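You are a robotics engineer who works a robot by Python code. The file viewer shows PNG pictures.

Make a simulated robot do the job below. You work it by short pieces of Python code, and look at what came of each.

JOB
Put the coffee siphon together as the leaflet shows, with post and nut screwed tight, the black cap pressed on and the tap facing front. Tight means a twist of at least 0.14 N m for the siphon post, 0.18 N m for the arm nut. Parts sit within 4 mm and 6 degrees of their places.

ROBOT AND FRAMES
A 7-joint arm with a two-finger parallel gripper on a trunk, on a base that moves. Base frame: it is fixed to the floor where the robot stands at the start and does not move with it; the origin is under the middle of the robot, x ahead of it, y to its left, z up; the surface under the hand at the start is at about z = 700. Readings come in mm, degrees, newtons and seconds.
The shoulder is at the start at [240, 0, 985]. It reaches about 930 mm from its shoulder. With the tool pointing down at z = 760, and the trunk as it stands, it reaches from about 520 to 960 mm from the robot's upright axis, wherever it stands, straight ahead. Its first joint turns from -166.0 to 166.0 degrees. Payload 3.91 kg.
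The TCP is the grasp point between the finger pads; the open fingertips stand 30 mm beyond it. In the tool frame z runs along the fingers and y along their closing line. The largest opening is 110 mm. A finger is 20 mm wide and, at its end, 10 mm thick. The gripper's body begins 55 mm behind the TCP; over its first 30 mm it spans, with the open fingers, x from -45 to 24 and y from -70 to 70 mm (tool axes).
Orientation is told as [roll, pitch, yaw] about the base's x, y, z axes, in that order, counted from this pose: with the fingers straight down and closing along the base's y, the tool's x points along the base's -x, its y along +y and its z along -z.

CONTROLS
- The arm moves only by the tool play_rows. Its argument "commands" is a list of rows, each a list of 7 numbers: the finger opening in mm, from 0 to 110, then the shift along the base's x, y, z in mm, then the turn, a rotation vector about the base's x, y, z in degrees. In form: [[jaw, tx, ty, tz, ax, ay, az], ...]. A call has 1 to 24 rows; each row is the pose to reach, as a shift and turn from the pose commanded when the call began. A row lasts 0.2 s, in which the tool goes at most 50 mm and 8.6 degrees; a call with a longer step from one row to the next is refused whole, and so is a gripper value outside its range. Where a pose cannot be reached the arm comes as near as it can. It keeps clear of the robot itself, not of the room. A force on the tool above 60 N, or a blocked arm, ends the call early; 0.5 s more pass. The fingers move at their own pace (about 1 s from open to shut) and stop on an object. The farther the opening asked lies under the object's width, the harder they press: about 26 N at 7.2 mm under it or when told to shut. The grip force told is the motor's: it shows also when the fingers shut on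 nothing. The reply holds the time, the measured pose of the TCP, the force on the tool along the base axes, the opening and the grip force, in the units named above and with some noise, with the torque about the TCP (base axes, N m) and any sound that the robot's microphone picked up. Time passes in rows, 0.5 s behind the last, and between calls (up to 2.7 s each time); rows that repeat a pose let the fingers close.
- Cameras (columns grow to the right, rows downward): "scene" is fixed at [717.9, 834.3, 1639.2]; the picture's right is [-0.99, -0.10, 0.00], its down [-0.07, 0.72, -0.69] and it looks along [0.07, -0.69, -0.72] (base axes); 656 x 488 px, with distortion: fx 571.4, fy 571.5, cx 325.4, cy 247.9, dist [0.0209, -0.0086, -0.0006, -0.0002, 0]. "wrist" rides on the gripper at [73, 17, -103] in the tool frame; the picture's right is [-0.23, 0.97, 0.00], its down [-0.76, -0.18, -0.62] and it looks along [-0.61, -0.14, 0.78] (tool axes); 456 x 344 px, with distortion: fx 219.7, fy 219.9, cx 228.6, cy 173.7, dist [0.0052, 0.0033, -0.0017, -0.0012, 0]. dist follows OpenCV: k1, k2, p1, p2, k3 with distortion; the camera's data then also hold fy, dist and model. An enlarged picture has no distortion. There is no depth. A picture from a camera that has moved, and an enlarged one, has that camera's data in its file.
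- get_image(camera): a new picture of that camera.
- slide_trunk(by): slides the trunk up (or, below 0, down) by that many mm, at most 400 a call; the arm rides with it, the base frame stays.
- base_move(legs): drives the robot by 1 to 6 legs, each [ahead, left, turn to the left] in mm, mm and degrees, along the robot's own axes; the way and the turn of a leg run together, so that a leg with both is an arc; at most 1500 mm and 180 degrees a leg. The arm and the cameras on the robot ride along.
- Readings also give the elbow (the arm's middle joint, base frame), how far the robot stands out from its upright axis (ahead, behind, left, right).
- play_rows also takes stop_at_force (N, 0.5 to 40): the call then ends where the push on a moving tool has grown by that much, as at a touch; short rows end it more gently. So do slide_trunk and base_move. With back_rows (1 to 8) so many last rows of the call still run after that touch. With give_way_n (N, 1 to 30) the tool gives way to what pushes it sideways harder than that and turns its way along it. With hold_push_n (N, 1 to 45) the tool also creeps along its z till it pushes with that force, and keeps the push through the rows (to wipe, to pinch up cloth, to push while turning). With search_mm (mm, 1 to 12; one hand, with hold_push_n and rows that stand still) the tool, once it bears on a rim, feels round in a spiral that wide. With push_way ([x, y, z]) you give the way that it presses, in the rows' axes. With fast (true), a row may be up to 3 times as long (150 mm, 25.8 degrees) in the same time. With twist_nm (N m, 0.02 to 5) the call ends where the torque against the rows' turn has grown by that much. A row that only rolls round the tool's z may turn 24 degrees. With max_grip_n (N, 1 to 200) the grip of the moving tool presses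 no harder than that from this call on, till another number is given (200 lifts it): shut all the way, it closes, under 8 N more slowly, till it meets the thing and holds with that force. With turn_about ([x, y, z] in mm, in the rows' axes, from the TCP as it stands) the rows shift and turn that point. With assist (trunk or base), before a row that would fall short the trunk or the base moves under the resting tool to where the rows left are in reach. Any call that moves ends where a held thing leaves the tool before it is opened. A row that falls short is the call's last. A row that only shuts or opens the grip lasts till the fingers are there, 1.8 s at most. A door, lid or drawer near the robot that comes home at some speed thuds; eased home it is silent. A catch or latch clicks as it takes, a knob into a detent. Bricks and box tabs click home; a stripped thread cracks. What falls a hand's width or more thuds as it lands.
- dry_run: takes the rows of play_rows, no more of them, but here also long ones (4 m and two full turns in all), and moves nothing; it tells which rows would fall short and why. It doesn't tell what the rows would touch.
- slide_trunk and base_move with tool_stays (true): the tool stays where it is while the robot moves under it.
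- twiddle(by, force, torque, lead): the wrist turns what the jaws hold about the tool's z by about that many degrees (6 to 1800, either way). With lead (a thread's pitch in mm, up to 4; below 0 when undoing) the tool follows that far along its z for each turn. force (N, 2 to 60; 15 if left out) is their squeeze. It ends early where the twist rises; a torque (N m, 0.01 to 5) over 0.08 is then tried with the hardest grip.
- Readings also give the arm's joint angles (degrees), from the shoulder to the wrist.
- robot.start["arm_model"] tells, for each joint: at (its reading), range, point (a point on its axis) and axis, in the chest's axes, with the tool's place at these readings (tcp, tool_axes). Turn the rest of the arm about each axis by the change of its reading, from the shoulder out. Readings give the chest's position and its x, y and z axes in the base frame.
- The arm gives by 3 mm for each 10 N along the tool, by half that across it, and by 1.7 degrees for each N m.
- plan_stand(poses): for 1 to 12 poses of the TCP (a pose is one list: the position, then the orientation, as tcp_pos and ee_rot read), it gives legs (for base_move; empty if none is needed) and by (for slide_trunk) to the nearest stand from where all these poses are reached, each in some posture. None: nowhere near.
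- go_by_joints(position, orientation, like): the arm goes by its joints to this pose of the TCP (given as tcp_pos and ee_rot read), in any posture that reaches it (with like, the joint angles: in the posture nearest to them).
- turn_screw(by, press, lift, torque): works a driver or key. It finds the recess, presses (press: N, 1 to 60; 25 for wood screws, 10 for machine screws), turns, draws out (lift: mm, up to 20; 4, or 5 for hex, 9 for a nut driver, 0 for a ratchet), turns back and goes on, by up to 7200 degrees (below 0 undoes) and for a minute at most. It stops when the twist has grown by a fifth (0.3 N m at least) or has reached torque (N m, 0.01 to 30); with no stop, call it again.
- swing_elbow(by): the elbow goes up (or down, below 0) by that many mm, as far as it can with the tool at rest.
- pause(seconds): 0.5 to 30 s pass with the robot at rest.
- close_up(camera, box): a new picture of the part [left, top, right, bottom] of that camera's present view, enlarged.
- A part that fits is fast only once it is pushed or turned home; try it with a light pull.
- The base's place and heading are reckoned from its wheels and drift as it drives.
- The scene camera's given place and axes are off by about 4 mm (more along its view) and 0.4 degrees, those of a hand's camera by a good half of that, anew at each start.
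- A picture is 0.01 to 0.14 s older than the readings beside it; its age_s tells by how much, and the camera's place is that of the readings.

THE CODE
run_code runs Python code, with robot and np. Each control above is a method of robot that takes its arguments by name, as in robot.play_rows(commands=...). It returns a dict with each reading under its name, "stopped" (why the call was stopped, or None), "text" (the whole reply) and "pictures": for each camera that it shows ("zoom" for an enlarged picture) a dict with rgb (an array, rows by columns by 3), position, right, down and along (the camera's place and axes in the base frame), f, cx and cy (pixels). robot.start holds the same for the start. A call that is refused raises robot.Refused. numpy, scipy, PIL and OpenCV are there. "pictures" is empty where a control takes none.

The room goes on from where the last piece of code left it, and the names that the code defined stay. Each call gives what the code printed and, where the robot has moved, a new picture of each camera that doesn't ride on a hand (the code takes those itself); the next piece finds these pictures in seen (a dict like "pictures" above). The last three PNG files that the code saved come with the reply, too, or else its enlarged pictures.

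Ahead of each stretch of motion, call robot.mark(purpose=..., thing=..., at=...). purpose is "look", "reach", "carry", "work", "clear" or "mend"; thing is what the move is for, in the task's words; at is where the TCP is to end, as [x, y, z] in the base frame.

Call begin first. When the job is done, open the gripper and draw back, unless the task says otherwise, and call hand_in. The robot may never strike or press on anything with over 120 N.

Request:
begin()

```text
The code runs in /workdir/runs/start0.
time: 0.0
tcp_pos: [482.3, -460.4, 1004.8]
ee_rot: [0.0, 0.0, 0.0]
contact_force: [0.0, -0.6, 0.4]
torque: [0.01, 0.0, -0.01]
gripper_width: 110.2
grip_force: 0.1
joint angles: [15.0, 109.5, 76.2, 88.1, 70.3, 103.6, 72.2]
elbow: [555.2, -118.8, 1115.1]
trunk travel left (down, up): [-500.0, 182.0]
robot x, y, heading: [0.7, -1.3, -0.1]
stands out: [625.0, 340.0, 340.0, 531.0]
chest position: [139.6, -0.6, 984.8]
chest axes: [[1.0, 0.0, 0.0], [0.0, 1.0, 0.0], [0.0, 0.0, 1.0]]
at 0 s; pictures: scene
```

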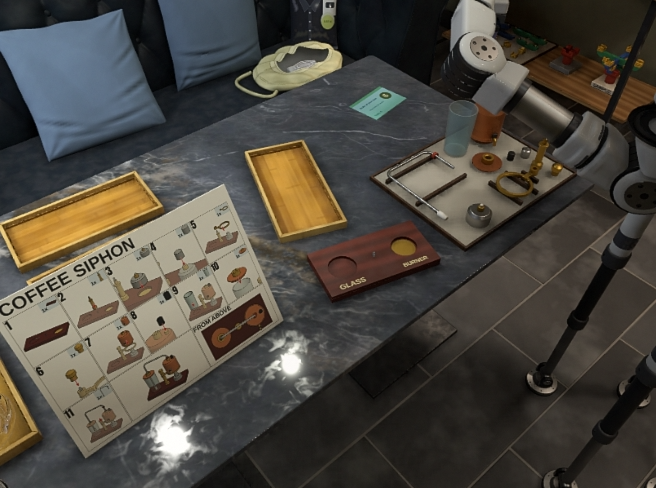

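```python
from PIL import Image
import cv2
print(robot.start.keys())
print(robot.start["arm_model"])
def cu(box,name,cam="scene"):
    r=robot.close_up(camera=cam,box=box)
    p=r["pictures"]["zoom"]
    Image.fromarray(p["rgb"]).save(name)
    return p
p=cu([0,170,300,470],"a.png"); print(p["rgb"].shape, {k:v for k,v in p.items() if k!='rgb'})
p=cu([360,80,600,260],"b.png")
p=cu([290,200,450,320],"c.png")
```

```text
dict_keys(['stopped', 'text', 'time', 'tcp_pos', 'ee_rot', 'contact_force', 'torque', 'gripper_width', 'grip_force', 'joint angles', 'elbow', 'trunk travel left (down, up)', 'robot x, y, heading', 'stands out', 'chest position', 'chest axes', 'pictures', 'arm_model'])
{'at': [14.98, 109.55, 76.23, 88.1, 70.33, 103.59, 72.2], 'range': [[-164.0, 164.0], [-66.0, 124.0], [-147.0, 147.0], [2.0, 147.0], [-164.0, 164.0], [-115.0, 115.0], [-172.0, 172.0]], 'point': [[100.0, 0.0, 100.0], [100.0, 0.0, 0.0], [198.3, -26.3, 36.1], [416.2, -120.1, 128.4], [414.4, -234.2, 167.0], [341.5, -460.7, 224.6], [341.5, -460.7, 154.6]], 'axis': [[0.0, 0.0, -1.0], [-0.2585, -0.966, 0.0], [0.9103, -0.2436, 0.3346], [0.2525, -0.3139, -0.9153], [-0.2975, -0.9253, 0.2352], [0.952, -0.3062, -0.0002], [-0.0003, -0.0002, -1.0]], 'slides': [False, False, False, False, False, False, False], 'tcp': [341.5, -460.7, 19.6], 'tool_axes': [[-1.0, 0.0006, 0.0003], [0.0006, 1.0, -0.0002], [-0.0003, -0.0002, -1.0]]}
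(489, 656, 3) {'position': array([ 717.9,  834.3, 1639.2]), 'right': array([-0.9947, -0.1031,  0.    ]), 'down': array([-0.0747,  0.7204, -0.6896]), 'along': array([ 0.0711, -0.6859, -0.7242]), 'f': 933.0, 'cx': 541.7, 'cy': 127.0, 'age_s': 0.059}
at 0 s; pictures: a.png, b.png, c.png
```

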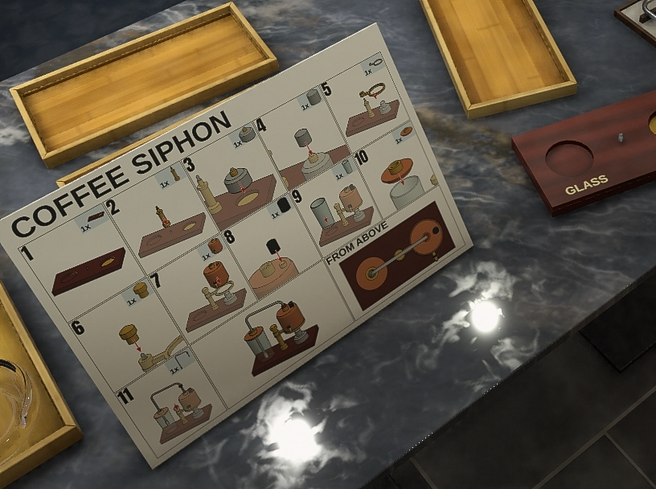

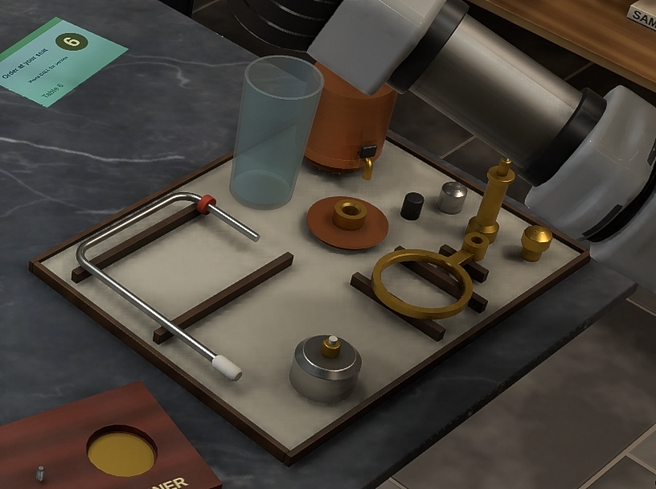

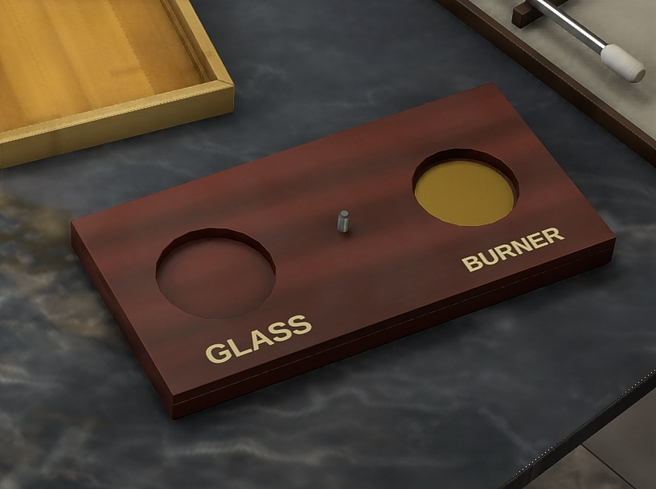

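```python
p=cu([0,270,110,352],"a.png")
p=cu([80,230,190,312],"b.png")
p=cu([165,195,275,277],"c.png")
```

```text
at 0 s; pictures: a.png, b.png, c.png
```

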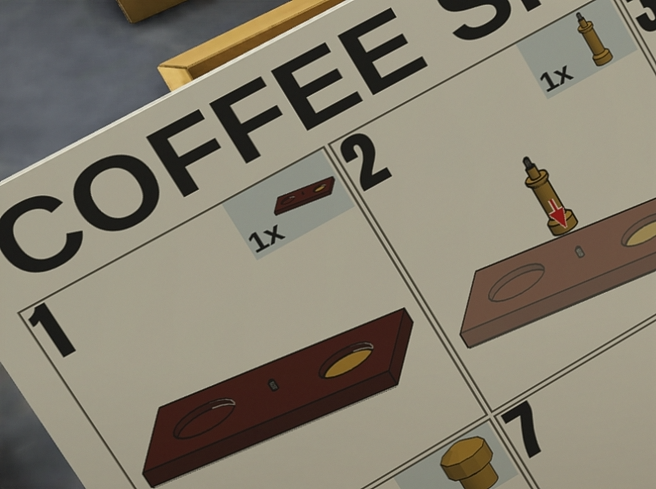

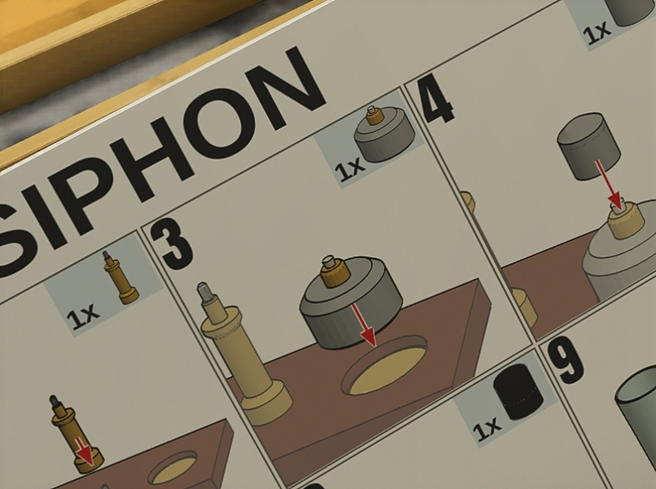

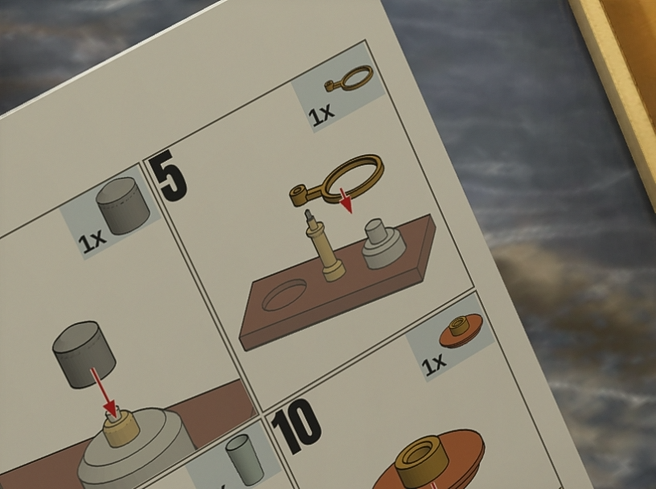

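```python
p=cu([35,320,145,402],"a.png")
p=cu([120,270,230,352],"b.png")
p=cu([180,260,290,342],"c.png")
```

```text
at 0 s; pictures: a.png, b.png, c.png
```

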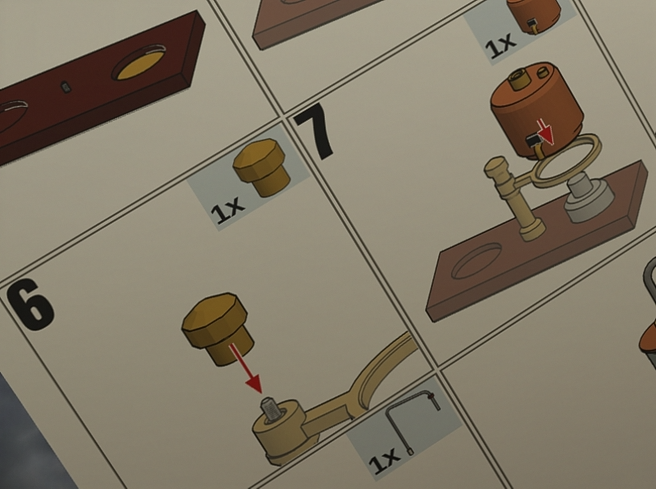

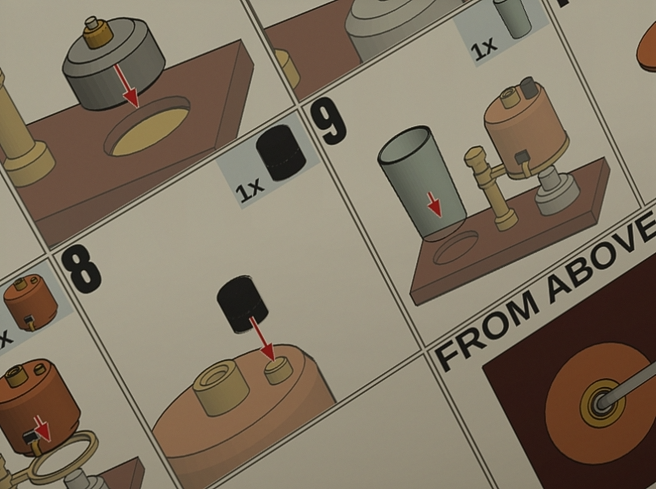

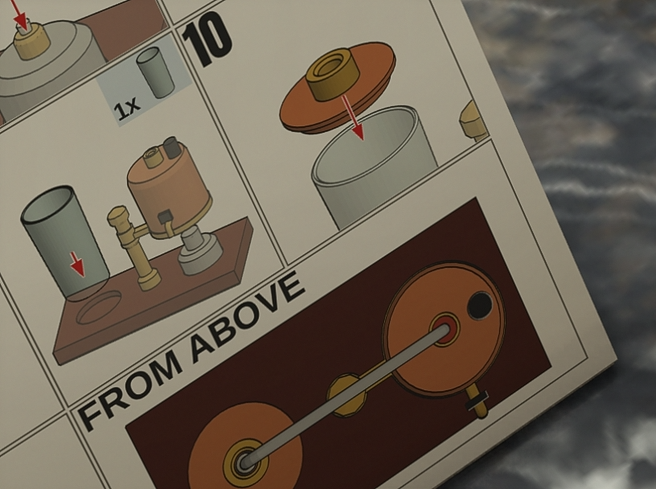

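```python
p=cu([55,375,165,457],"a.png")
p=cu([115,335,225,417],"b.png")
p=cu([185,290,295,372],"c.png")
```

```text
at 0 s; pictures: a.png, b.png, c.png
```

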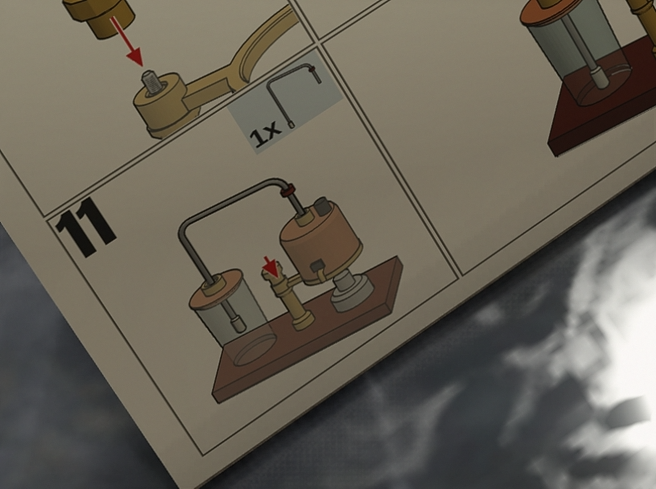

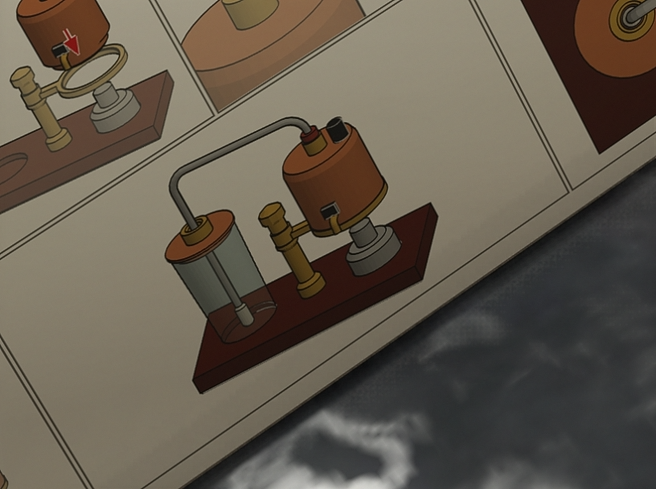

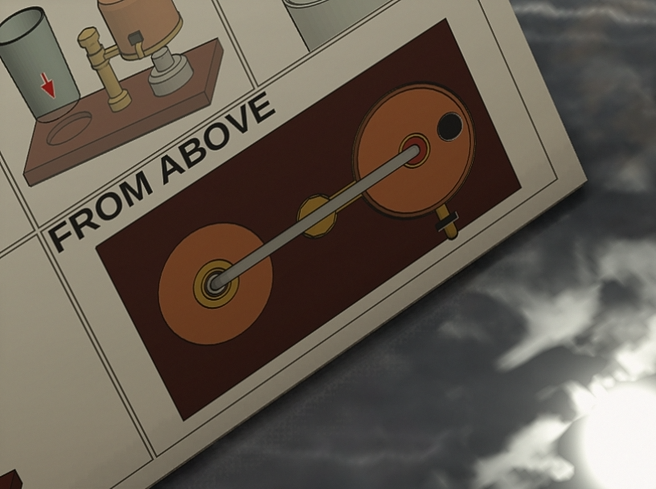

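```python
w=robot.get_image(camera="wrist")["pictures"]["wrist"]
print({k:v for k,v in w.items() if k!='rgb'})
Image.fromarray(w["rgb"]).resize((912,688),Image.LANCZOS).save("a.png")
w0=w
p=cu([470,125,580,207],"b.png"); zA=p
p=cu([430,90,540,172],"c.png"); zB=p
print({k:v for k,v in robot.start["pictures"]["scene"].items() if k!='rgb'})
```

```text
{'position': array([ 409.5, -444.2, 1107.3]), 'right': array([2.292e-01, 9.734e-01, 2.000e-04]), 'down': array([ 0.7606, -0.1792,  0.6239]), 'along': array([ 0.6074, -0.1428, -0.7815]), 'f': 219.7, 'cx': 228.6, 'cy': 173.7, 'fy': 219.9, 'dist': array([ 0.0052,  0.0033, -0.0017, -0.0012,  0.    ]), 'model': 'radial', 'age_s': 0.031}
{'position': array([ 717.9,  834.3, 1639.2]), 'right': array([-0.9947, -0.1031,  0.    ]), 'down': array([-0.0747,  0.7204, -0.6896]), 'along': array([ 0.0711, -0.6859, -0.7242]), 'f': 571.4, 'cx': 325.4, 'cy': 247.9, 'fy': 571.5, 'dist': array([ 0.0209, -0.0086, -0.0006, -0.0002,  0.    ]), 'model': 'radial', 'age_s': 0.059}
at 0 s; pictures: a.png, b.png, c.png
```

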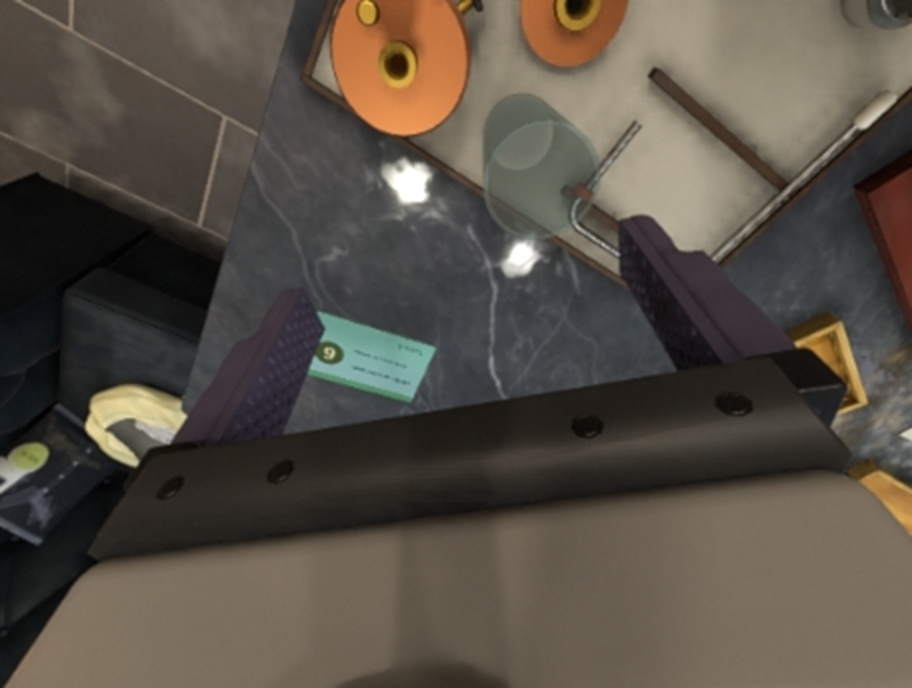

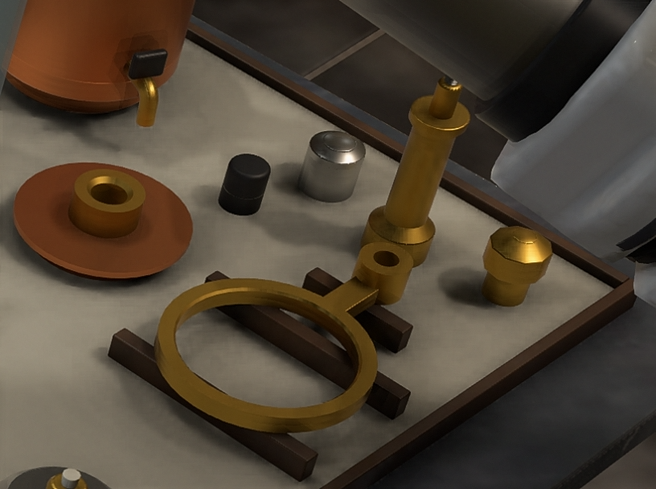

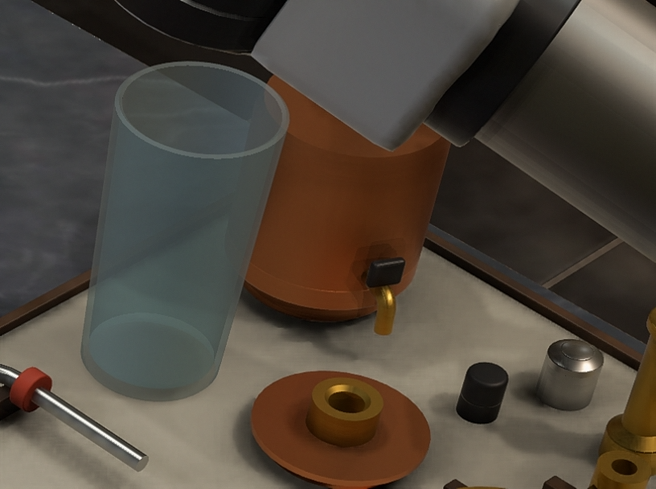

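```python
from scipy.spatial.transform import Rotation as Rot
from scipy.optimize import least_squares
np.set_printoptions(precision=1,suppress=True,linewidth=160)
def Kd(p):
    K=np.array([[p['f'],0,p['cx']],[0,p.get('fy',p['f']),p['cy']],[0,0,1.]])
    d=np.array(p.get('dist',np.zeros(5)),float)
    return K,d
def Rm(p):
    M=np.array([p['right'],p['down'],p['along']],float).T
    u,s,vt=np.linalg.svd(M); return u@vt
def ray(p,u,v):
    K,d=Kd(p)
    x=cv2.undistortPoints(np.array([[[u,v]]],float),K,d)[0,0]
    r=Rm(p)@np.array([x[0],x[1],1]); return np.array(p['position'],float),r/np.linalg.norm(r)
def onz(p,u,v,z):
    o,r=ray(p,u,v); return o+r*(z-o[2])/r[2]
def proj(p,P):
    P=np.atleast_2d(np.array(P,float)); K,d=Kd(p)
    Q=(P-np.array(p['position']))@Rm(p)
    return cv2.projectPoints(Q,np.zeros(3),np.zeros(3),K,d)[0][:,0,:]
def tri(obs):
    A=np.zeros((3,3));b=np.zeros(3);L=[]
    for p,u,v in obs:
        o,r=ray(p,u,v);M=np.eye(3)-np.outer(r,r);A+=M;b+=M@o;L.append((o,M))
    X=np.linalg.solve(A,b)
    return X,np.array([np.linalg.norm(M@(X-o)) for o,M in L])
S0=robot.start["pictures"]["scene"]
print("tube short tip",tri([(zB,141,462),(w0,638/2-.25,124/2-.25)]))
print("lid hole",tri([(zB,346,397),(w0,577/2-.25,5/2-.25)]))
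print("glass top",tri([(zB,202,110),(w0,542/2-.25,180/2-.25)]))
for n,(u,v) in dict(tl=(372,178),tb=(465,249),tr=(575,175)).items(): print(n,onz(S0,u,v,708))
for n,(u,v) in dict(a=(307,253),b=(410,221),c=(440,257),d=(332,296),stud=(374,256)).items(): print(n,onz(S0,u,v,720))
for n,(u,v) in dict(post=(397,250),nut=(506,295),snuff=(330,185),cap=(241,203),lid=(103,235)).items(): print(n,onz(zA,u,v,703))
for n,(u,v) in dict(e1=(240,450),e2=(590,190),e3=(375,55),e4=(0,215)).items(): print(n,onz(S0,u,v,700))
```

```text
tube short tip (array([ 515.5, -327.9,  738.8]), array([0., 0.]))
lid hole (array([ 430.7, -370.1,  747.9]), array([2., 2.]))
glass top (array([ 502.3, -416.9,  852.4]), array([2.3, 2.3]))
tl [ 716.7 -304.1  708. ]
tb [497.4 -76.5 708. ]
tr [ 202.7 -368.3  708. ]
a [846.8 -16.7 720. ]
b [ 621.4 -142.4  720. ]
c [556.1 -34.7 720. ]
d [780.6  98.2 720. ]
stud [699.7 -22.9 720. ]
post [ 292.5 -398.7  703. ]
nut [ 250.3 -371.9  703. ]
snuff [ 315.3 -442.9  703. ]
cap [ 356.5 -425.5  703. ]
lid [ 419.6 -396.1  703. ]
e1 [905.3 430.1 700. ]
e2 [ 172.6 -321.9  700. ]
e3 [ 737.2 -954.3  700. ]
e4 [1593.2  -82.6  700. ]
at 0 s; pictures: none, as the robot has not moved
```

```python
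wA=cu([150,0,280,98],"a.png","wrist")
wB=cu([260,0,456,148],"b.png","wrist")
zC=cu([365,135,475,217],"c.png")
print(wA['rgb'].shape,{k:v for k,v in wA.items() if k!='rgb'})
```

```text
(347, 456, 3) {'position': array([ 409.5, -444.2, 1107.3]), 'right': array([0.2, 1. , 0. ]), 'down': array([ 0.8, -0.2,  0.6]), 'along': array([ 0.6, -0.1, -0.8]), 'f': 772.7, 'cx': 275.3, 'cy': 608.3, 'age_s': 0.031}
at 0 s; pictures: a.png, b.png, c.png
```

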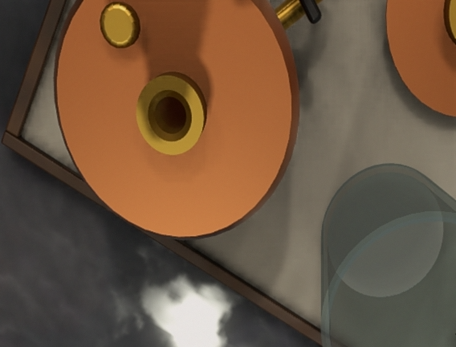

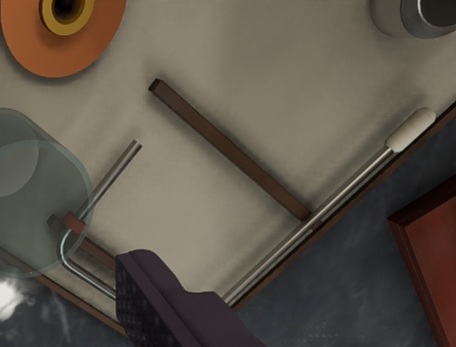

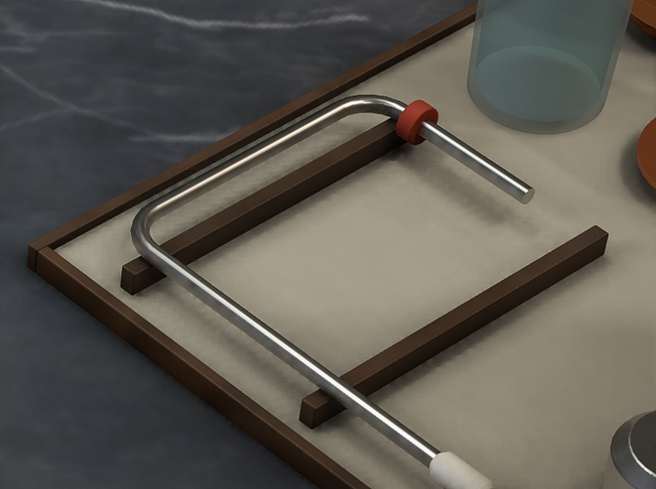

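```python
print("tip",tri([(zC,528,195),(wB,138,144)]))
print("collar",tri([(zC,417,121),(wB,73,223)]))
print("block",tri([(zC,603,230),(wB,154,84)]))
print("filter start",tri([(zC,436,460),(wB,391,149)]))
zD=cu([300,215,410,297],"a.png")
zE=cu([350,205,460,287],"b.png")
zF=cu([420,175,530,257],"c.png")
```

```text
tip (array([ 515.6, -327.3,  739.1]), array([0.3, 0.3]))
collar (array([ 559.4, -372. ,  739.6]), array([1.2, 1.2]))
block (array([ 484.3, -316. ,  732.2]), array([0.7, 0.7]))
filter start (array([ 558.5, -162.7,  735.1]), array([0.2, 0.2]))
at 0 s; pictures: a.png, b.png, c.png
```

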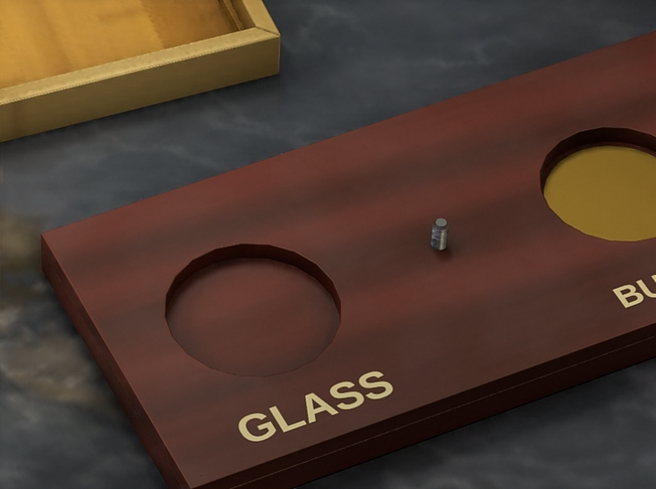

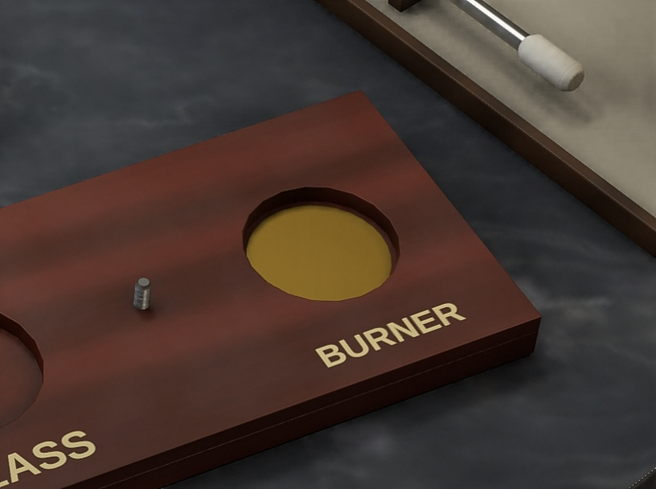

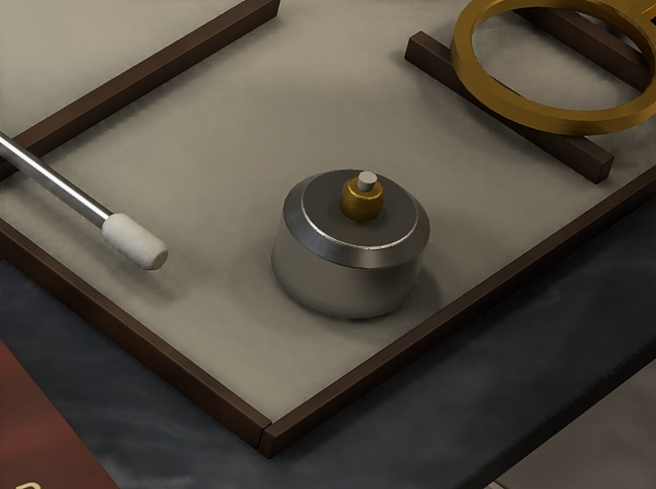

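```python
wC=cu([145,145,235,213],"a.png","wrist")
zG=cu([330,65,440,147],"b.png")
zH=cu([495,120,565,172],"c.png")
print("board corner",tri([(zE,359,90),(wB,388,217)]))
```

```text
board corner (array([ 618.1, -140.9,  722.3]), array([3.6, 3.6]))
at 0 s; pictures: a.png, b.png, c.png
```

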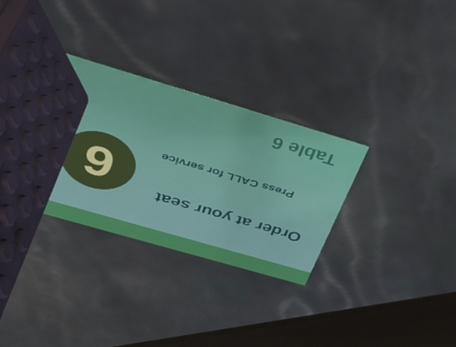

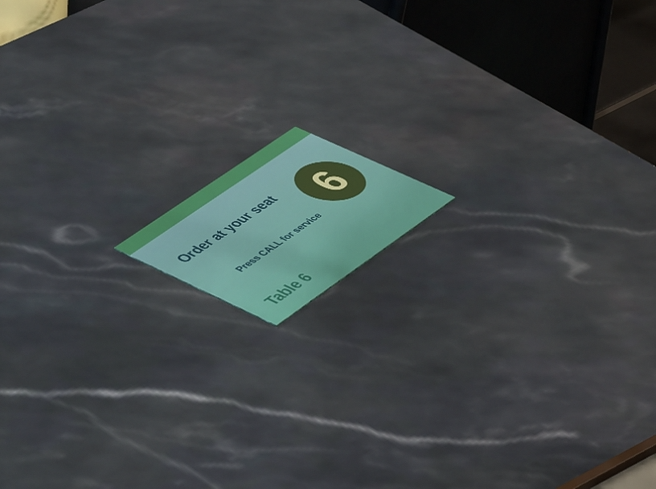

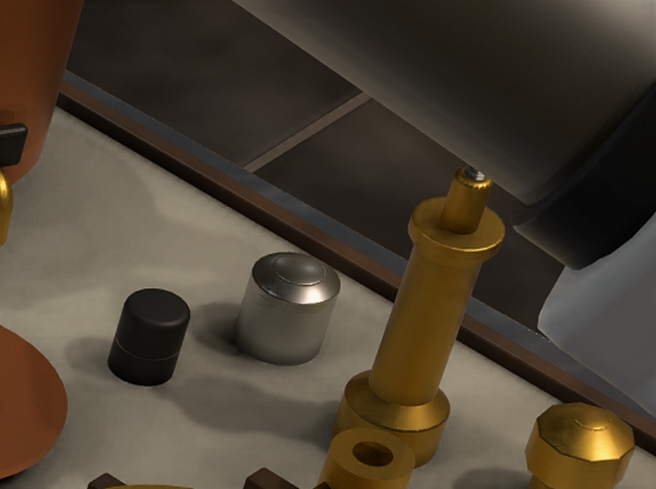

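```python
print(tri([(zG,276,325),(wC,369,147)]))
print(tri([(zG,114,248),(wC,306,285)]))
print(tri([(zG,330,181),(wC,99,160)]))
def vert(p,u,v,xy):
    o,r=ray(p,u,v); t=((np.array(xy[:2])-o[:2])@r[:2])/(r[:2]@r[:2]); X=o+t*r
    return X[2],np.linalg.norm(X[:2]-np.array(xy[:2]))
def mm(p,P): return np.linalg.norm(np.array(P)-p['position'])/p['f']*( (np.array(P)-p['position'])@Rm(p)[:,2]/np.linalg.norm(np.array(P)-p['position']))
Z=718
def fitcirc(p,pts,z):
    X=np.array([onz(p,u,v,z)[:2] for u,v in pts])
    r=least_squares(lambda q:np.linalg.norm(X-q[:2],axis=1)-q[2],[*X.mean(0),10])
    return r.x
b=onz(zH,389,436,Z);print("post",b,[vert(zH,u,v,b) for u,v in [(394,407),(457,226),(473,178),(405,385)]],mm(zH,b))
b=onz(zH,141,366,Z);print("cap",b,[vert(zH,u,v,b) for u,v in [(157,309)]],mm(zH,b))
b=onz(zH,280,338,Z);print("snuff",b,[vert(zH,u,v,b) for u,v in [(296,279),(300,268)]],mm(zH,b))
b=onz(zA,504,293,Z);print("nut",b,[vert(zA,u,v,b) for u,v in [(520,245),(522,237),(516,260)]],mm(zA,b))
b=onz(zF,346,268,Z);print("burner",b,[vert(zF,u,v,b) for u,v in [(357,219),(360,208),(367,177),(365,186)]],mm(zF,b))
```

```text
(array([ 713. , -542.1,  718.6]), array([5.7, 5.7]))
(array([ 793.5, -597.1,  718.1]), array([7.2, 7.2]))
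(array([ 691.2, -663. ,  721.7]), array([7., 7.]))
post [ 299.2 -380.9  718. ] [(np.float64(727.5651305650886), np.float64(1.1748592988886208)), (np.float64(787.7262566584341), np.float64(0.6446637906652312)), (np.float64(803.0319710029115), np.float64(0.6772877537833032)), (np.float64(735.3423906187567), np.float64(0.2870904691816962))] 0.2732629533580185
cap [ 362.9 -405.5  718. ] [(np.float64(737.4785337716858), np.float64(0.1505765843447594))] 0.2772324096587878
snuff [ 322.9 -422.3  718. ] [(np.float64(738.0387369278938), np.float64(0.6243101727269352)), (np.float64(741.8081384874995), np.float64(0.481976118463225))] 0.2788528347539692
nut [ 258.4 -353.8  718. ] [(np.float64(743.4941736014594), np.float64(0.6576273525194807)), (np.float64(747.5922781116818), np.float64(1.0143451389888551)), (np.float64(735.7322924119004), np.float64(0.07870455243133283))] 0.4250108547367252
burner [ 463.9 -164.2  718. ] [(np.float64(743.8292612561635), np.float64(0.7428495918827458)), (np.float64(749.5900253129536), np.float64(0.7152467393960215)), (np.float64(765.4682491594443), np.float64(1.158833256345638)), (np.float64(760.8905166175342), np.float64(1.0192734566125288))] 0.39114935782370785
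at 0 s; pictures: none, as the robot has not moved
```

```python
R0=np.diag([-1.,1,-1])
def Rtool(rpy): return Rot.from_euler('xyz',rpy,degrees=True).as_matrix()@R0
st=robot.start
T=np.array(st['tcp_pos']);Rt=Rtool(st['ee_rot'])
np.set_printoptions(precision=2,suppress=True,linewidth=160)
print(Rt.T@(w0['position']-T), (Rt.T@Rm(w0)).round(4).tolist())
def draw(p,polys,name,scale=2,col=(0,255,0)):
    im=cv2.resize(p['rgb'],None,fx=scale,fy=scale,interpolation=cv2.INTER_CUBIC).copy()
    for P in polys:
        uv=(proj(p,P)+.5)*scale-.5
        if len(uv)==1: cv2.drawMarker(im,tuple(int(round(x)) for x in uv[0]),col,cv2.MARKER_CROSS,10,1)
        else: cv2.polylines(im,[np.round(uv*16).astype(np.int32)],False,col,1,cv2.LINE_AA,4)
    if name: Image.fromarray(im).save(name)
    return im
fl=cu([100,135,190,203],"a.png","wrist"); fr=cu([295,98,385,166],"b.png","wrist")
def fing(s,w):
    return [np.array([[-10,s*w/2,-20],[-10,s*w/2,30],[10,s*w/2,30],[10,s*w/2,-20]]),np.array([[10,s*w/2,30],[10,s*(w/2+10),30],[10,s*(w/2+10),0]])]
for p,n in((fl,"a.png"),(fr,"b.png")):
    draw(p,[P@Rt.T+T for s in(-1,1) for P in fing(s,110)],n)
```

```text
[  72.8   16.2 -102.5] [[-0.2292, -0.7606, -0.6074], [0.9734, -0.1792, -0.1428], [-0.0002, -0.6239, 0.7815]]
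at 0 s; pictures: a.png, b.png
```

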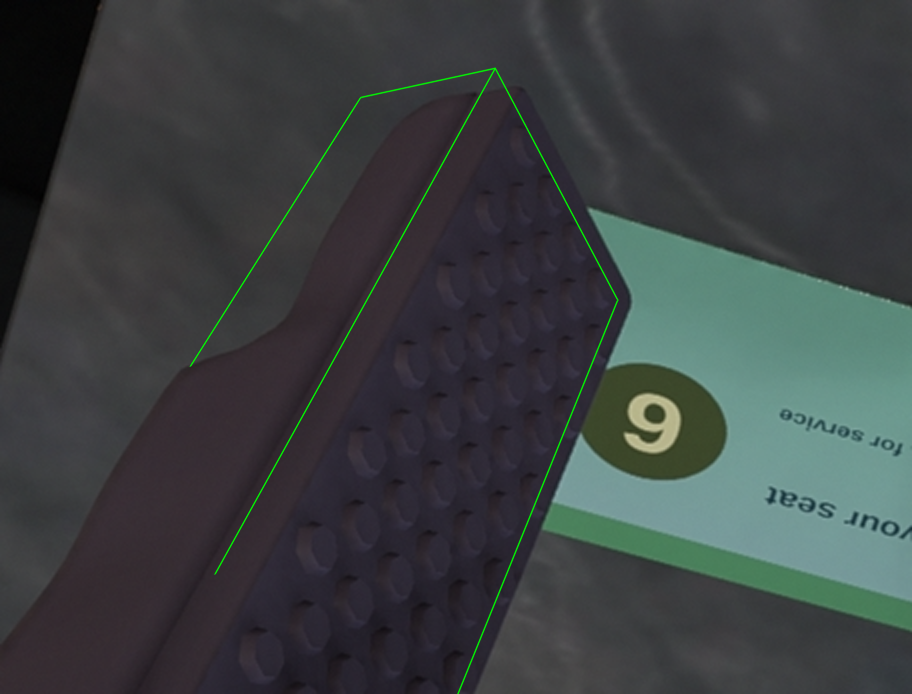

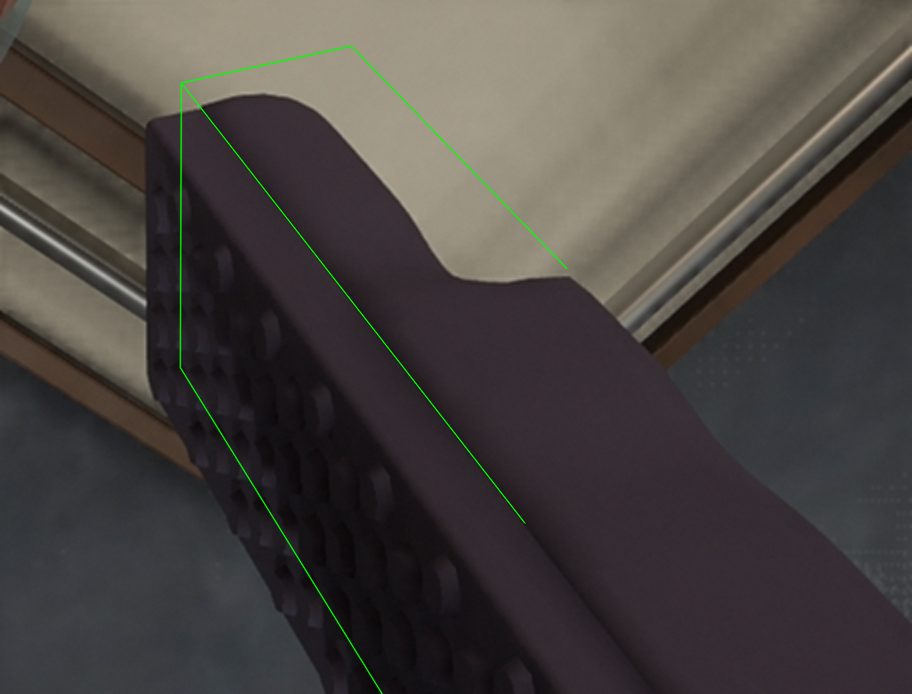

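```python
for i in range(4):
    r=robot.get_image(camera="wrist"); p=r["pictures"]["wrist"]; print(p['position'],p['along']*100,[k for k in r.keys()], r.get('tcp_pos'))
print(r['text'])
T=np.array(st['tcp_pos'])
for yaw in (0,-45,45,90):
    print(yaw,robot.dry_run(commands=[[60,*(np.array([299,-381,900])-T),0,0,yaw],[60,*(np.array([299,-381,790])-T),0,0,yaw],[60,*(np.array([500,-200,930])-T),0,0,yaw],[60,*(np.array([700,-15,830])-T),0,0,yaw]])['text'])
```

```text
[ 409.5 -444.2 1107.3] [ 60.74 -14.28 -78.15] ['stopped', 'text', 'taken', 'pictures'] None
[ 409.5 -444.2 1107.3] [ 60.74 -14.28 -78.15] ['stopped', 'text', 'taken', 'pictures'] None
[ 409.5 -444.2 1107.3] [ 60.74 -14.28 -78.15] ['stopped', 'text', 'taken', 'pictures'] None
[ 409.5 -444.2 1107.3] [ 60.74 -14.28 -78.15] ['stopped', 'text', 'taken', 'pictures'] None
taken
0 every row is in reach
-45 every row is in reach
45 every row is in reach
90 every row is in reach
at 0 s; pictures: scene
```

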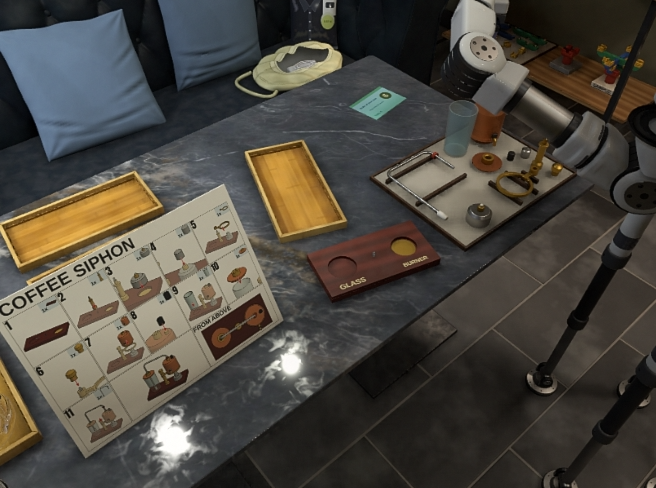

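```python
LOG=[]; V={}
class St: pass
G=St(); G.p=np.array([482.2,-460.6,1004.6]); G.R=R0.copy(); G.jaw=110.; G.last=st
def Ry(yaw): return Rot.from_euler('z',yaw,degrees=True).as_matrix()@R0
def show(r):
    print("t",r.get('time'),"tcp",r['tcp_pos'],"rot",r['ee_rot'],"F",r['contact_force'],"M",r['torque'],"w",r['gripper_width'],"gf",r['grip_force'],"stopped:",r['stopped'])
    print("   j",r['joint angles'],"elbow",r['elbow'],"chest",r['chest position'], "base",r['robot x, y, heading'])
def path(wps,v=42,w=7.5,rad=40,ease=True,nmin=2):
    # wps: list of (pos,R or None,jaw or None) ; returns list of (pos,R,jaw)
    P=[G.p.copy()];Rs=[G.R.copy()];J=[G.jaw]
    for a in wps:
        P.append(np.array(a[0],float));Rs.append(Rs[-1] if a[1] is None else a[1]);J.append(J[-1] if len(a)<3 or a[2] is None else a[2])
    n=len(P)-1; N=200
    s=np.linspace(0,n,n*N+1)
    def lin(t):
        i=min(int(t),n-1);return P[i]+(P[i+1]-P[i])*(t-i)
    L=[max(np.linalg.norm(P[i+1]-P[i]),1e-6) for i in range(n)]
    def pos(t):
        k=int(round(t))
        if 0<k<n:
            a=min(rad/L[k-1],.5);b=min(rad/L[k],.5)
            if k-a<=t<=k+b:
                u=.5*(t-(k-a))/a if t<=k else .5+.5*(t-k)/b
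                return (1-u)**2*lin(k-a)+2*u*(1-u)*P[k]+u*u*lin(k+b)
        return lin(t)
    dv=[Rot.from_matrix(Rs[i+1]@Rs[i].T).as_rotvec() for i in range(n)]
    def rot(t):
        i=min(int(t),n-1);return Rot.from_rotvec(dv[i]*(t-i)).as_matrix()@Rs[i]
    X=np.array([pos(t) for t in s])
    dp=np.linalg.norm(np.diff(X,axis=0),axis=1); da=np.repeat([np.degrees(np.linalg.norm(d))/N for d in dv],N)
    c=np.r_[0,np.cumsum(np.maximum(dp/v,da/w)+1e-9)]
    tot=c[-1]
    if ease:
        m=max(int(np.ceil(tot+1.3)),nmin); wt=np.ones(m)
        if m>=2: wt[-1]=.35
        if m>=3: wt[0]=.6
        if m>=5: wt[-2]=.75
    else: m=max(int(np.ceil(tot)),nmin); wt=np.ones(m)
    ts=np.interp(np.cumsum(wt)/wt.sum()*tot,c,s)
    return [(pos(t),rot(t),float(np.interp(t,range(n+1),J))) for t in ts]
def torows(poses):
    rows=[];prev=np.zeros(3)
    for p,R,j in poses:
        rv=Rot.from_matrix(R@G.R.T).as_rotvec(); a=np.linalg.norm(rv)
        if a>1e-6:
            alt=rv*(1-2*np.pi/a)
            if np.linalg.norm(alt-prev)<np.linalg.norm(rv-prev): rv=alt
        prev=rv
        rows.append([round(float(x),3) for x in [j,*(p-G.p),*np.degrees(rv)]])
    return rows
def sync(r):
    G.p=np.array(r['tcp_pos'],float);G.R=Rtool(r['ee_rot'])
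def play(poses,quiet=False,**kw):
    r=None
    while poses:
        k=len(poses) if len(poses)<=24 else int(np.ceil(len(poses)/np.ceil(len(poses)/24)))
        ch,poses=poses[:k],poses[k:]
        r=robot.play_rows(commands=torows(ch),**kw);G.last=r
        G.p,G.R,G.jaw=ch[-1][0].copy(),ch[-1][1].copy(),ch[-1][2]
        if r['stopped'] or 'hold_push_n' in kw or 'give_way_n' in kw: sync(r)
        if not quiet or r['stopped']: show(r)
        extra=[l for l in r['text'].split('\n') if not any(l.startswith(k) for k in ('time','tcp_pos','ee_rot','contact_force','torque:','gripper_width','grip_force','joint angles','elbow','trunk travel','robot x','stands out','chest'))]
        if extra: print("   >>",extra)
        if r['stopped']: break
    return r
def go(wps,v=42,w=7.5,rad=40,ease=True,nmin=2,hold=0,quiet=False,**kw):
    ps=path(wps,v,w,rad,ease,nmin); return play(ps+[ps[-1]]*hold,quiet=quiet,**kw)
def dry(wps):
    return robot.dry_run(commands=torows([(np.array(a[0],float),a[1],G.jaw) for a in wps]))['text']
def snap(name,save=None):
    p=robot.get_image(camera="wrist")["pictures"]["wrist"]; V[name]=p
    p['tcp']=np.array(G.last['tcp_pos'],float);p['Rt']=Rtool(G.last['ee_rot']);p['name']=name
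    LOG.append(p)
    if save: Image.fromarray(p["rgb"]).resize((912,688),Image.LANCZOS).save(save)
    return p
def hires(name,k=3,save=None):
    # mosaic of undistorted close-ups resampled into one pinhole picture, k times the size
    p=snap(name); W,H=456,344
    f=p['f']*k;cx=(p['cx']+.5)*k-.5;cy=(p['cy']+.5)*k-.5
    out=np.zeros((H*k,W*k,3),np.float32);wt=np.zeros((H*k,W*k),np.float32)
    bw,bh=W/k,H/k
    nx=k+1;ny=k+1
    for x0 in np.linspace(0,W-bw,nx):
        for y0 in np.linspace(0,H-bh,ny):
            z=robot.close_up(camera="wrist",box=[int(round(x0)),int(round(y0)),int(round(x0+bw)),int(round(y0+bh))])["pictures"]["zoom"]
            s=f/z['f'];M=np.array([[s,0,cx-s*z['cx']],[0,s,cy-s*z['cy']]])
            h,w_=z['rgb'].shape[:2]
            m=np.minimum.outer(np.minimum(np.arange(h),np.arange(h)[::-1]),np.minimum(np.arange(w_),np.arange(w_)[::-1])).astype(np.float32)+.01
            a=cv2.warpAffine(z['rgb'].astype(np.float32),M,(W*k,H*k),flags=cv2.INTER_CUBIC,borderMode=cv2.BORDER_REPLICATE);m=cv2.warpAffine(m,M,(W*k,H*k))
            out+=a*m[...,None];wt+=m
    q=dict(p);q.update(rgb=np.clip(out/np.maximum(wt,1e-6)[...,None],0,255).astype(np.uint8),f=f,fy=f,cx=cx,cy=cy,dist=np.zeros(5))
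    V[name+'_hi']=q
    if save: Image.fromarray(q['rgb']).save(save)
    return q
h0=hires('v0',4)
robot.mark(purpose="reach",thing="siphon post",at=[299,-381,795])
r=go([([330,-385,975],Ry(0),70)])
h1=hires('v1',4)
Image.fromarray(h1['rgb'][:1000]).save('a.png')
```

```text
t 1.7 tcp [328.3, -385.2, 976.3] rot [0.0, -0.1, 0.0] F [0.2, -1.1, -0.3] M [-0.02, 0.02, 0.05] w 69.9 gf 0.0 stopped: None
   j [13.2, 111.3, 71.3, 116.1, 62.7, 96.3, 45.6] elbow [555.8, -108.7, 1127.6] chest [139.6, -0.6, 984.8] base [0.7, -1.3, -0.1]
   >> ["joints allow a turn about the tool's z of: [130.0, -220.0]"]
at 2 s; pictures: scene, a.png
```

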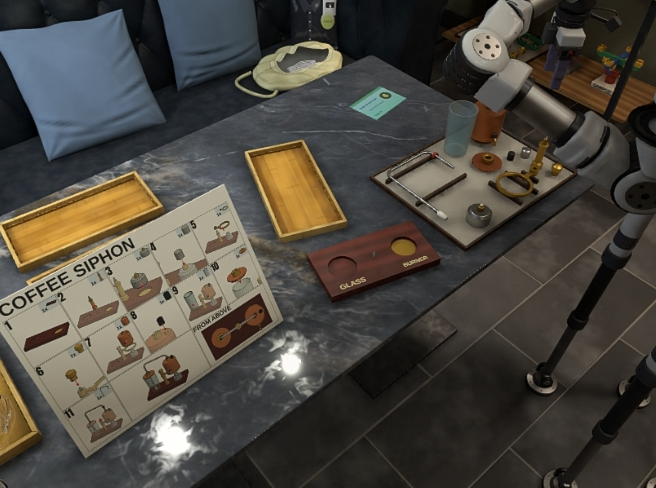

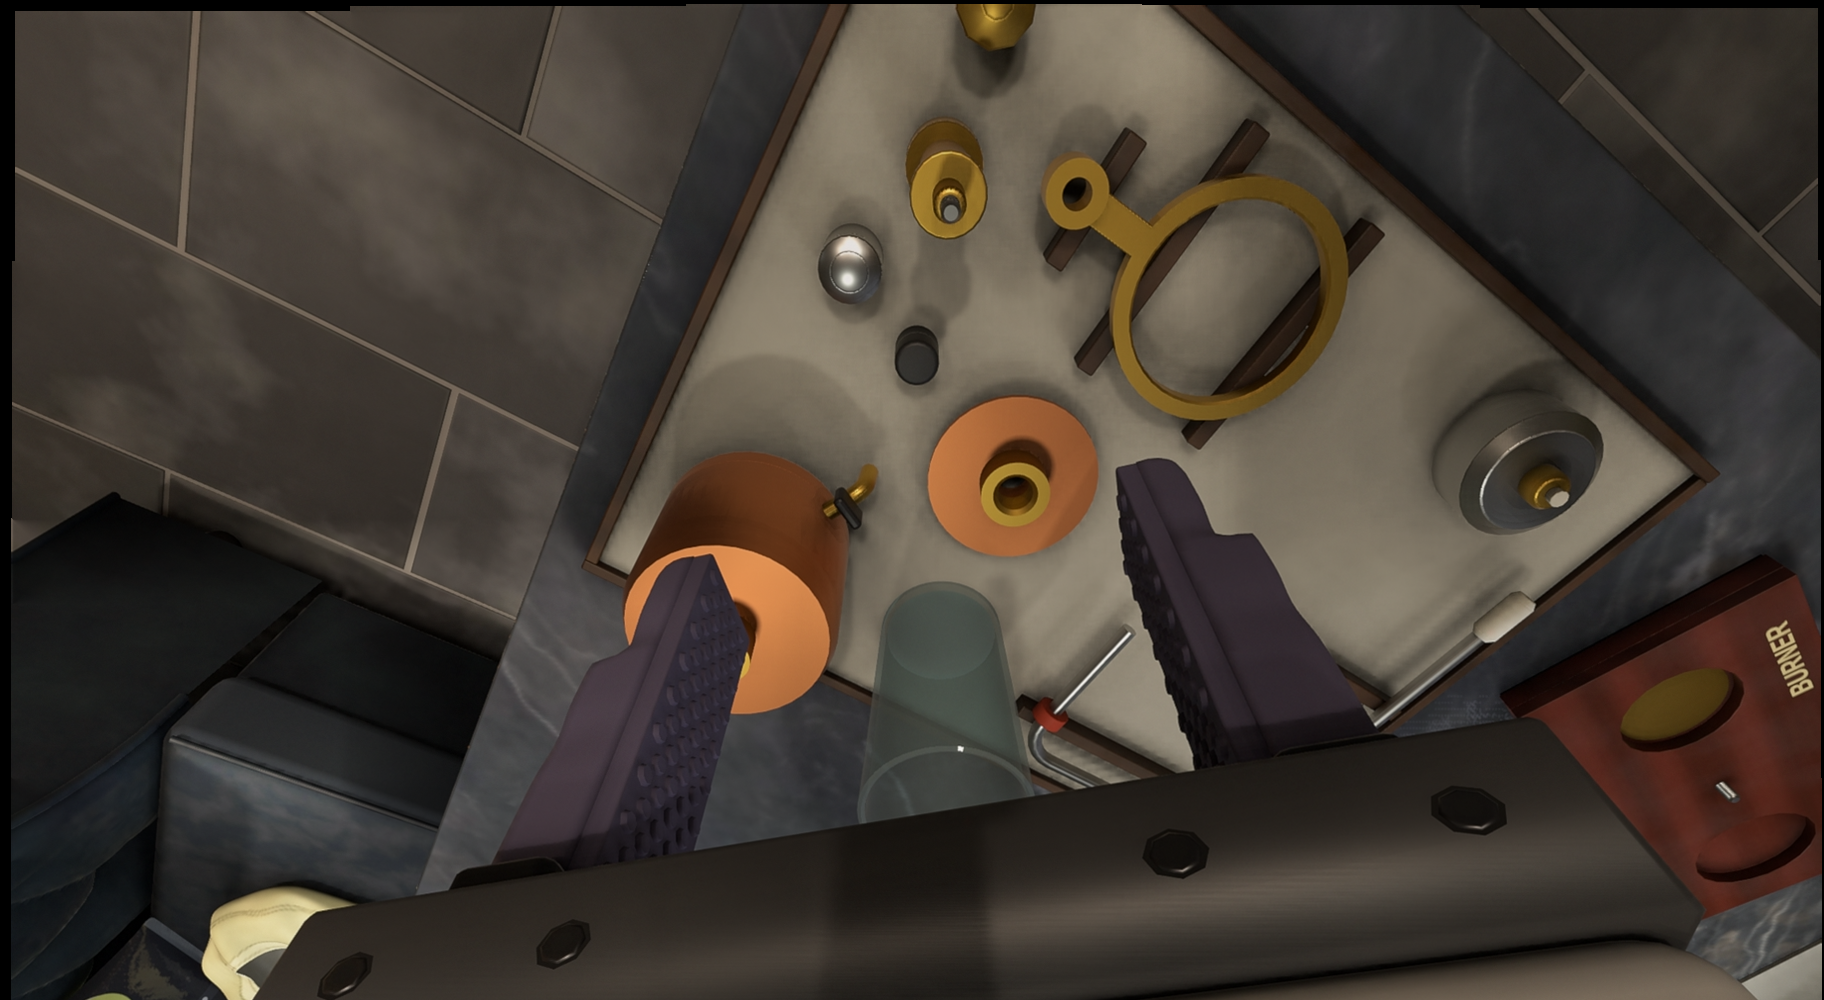

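```python
Image.fromarray(h0['rgb'][:900]).save('a.png')
for p in LOG: print(p['Rt'].T@(p['position']-p['tcp']), p['position'])
for uv in [(951,211),(948,195)]:
    print(onz(h1,*uv,812),onz(h1,*uv,787))
```

```text
[  72.8   16.2 -102.5] [ 409.5 -444.2 1107.3]
[  72.72   17.8  -102.73] [ 255.4 -367.4 1078.9]
[ 302.31 -368.11  812.  ] [ 306.71 -368.18  787.  ]
[ 298.41 -368.12  812.  ] [ 302.44 -368.19  787.  ]
at 2 s; pictures: a.png
```

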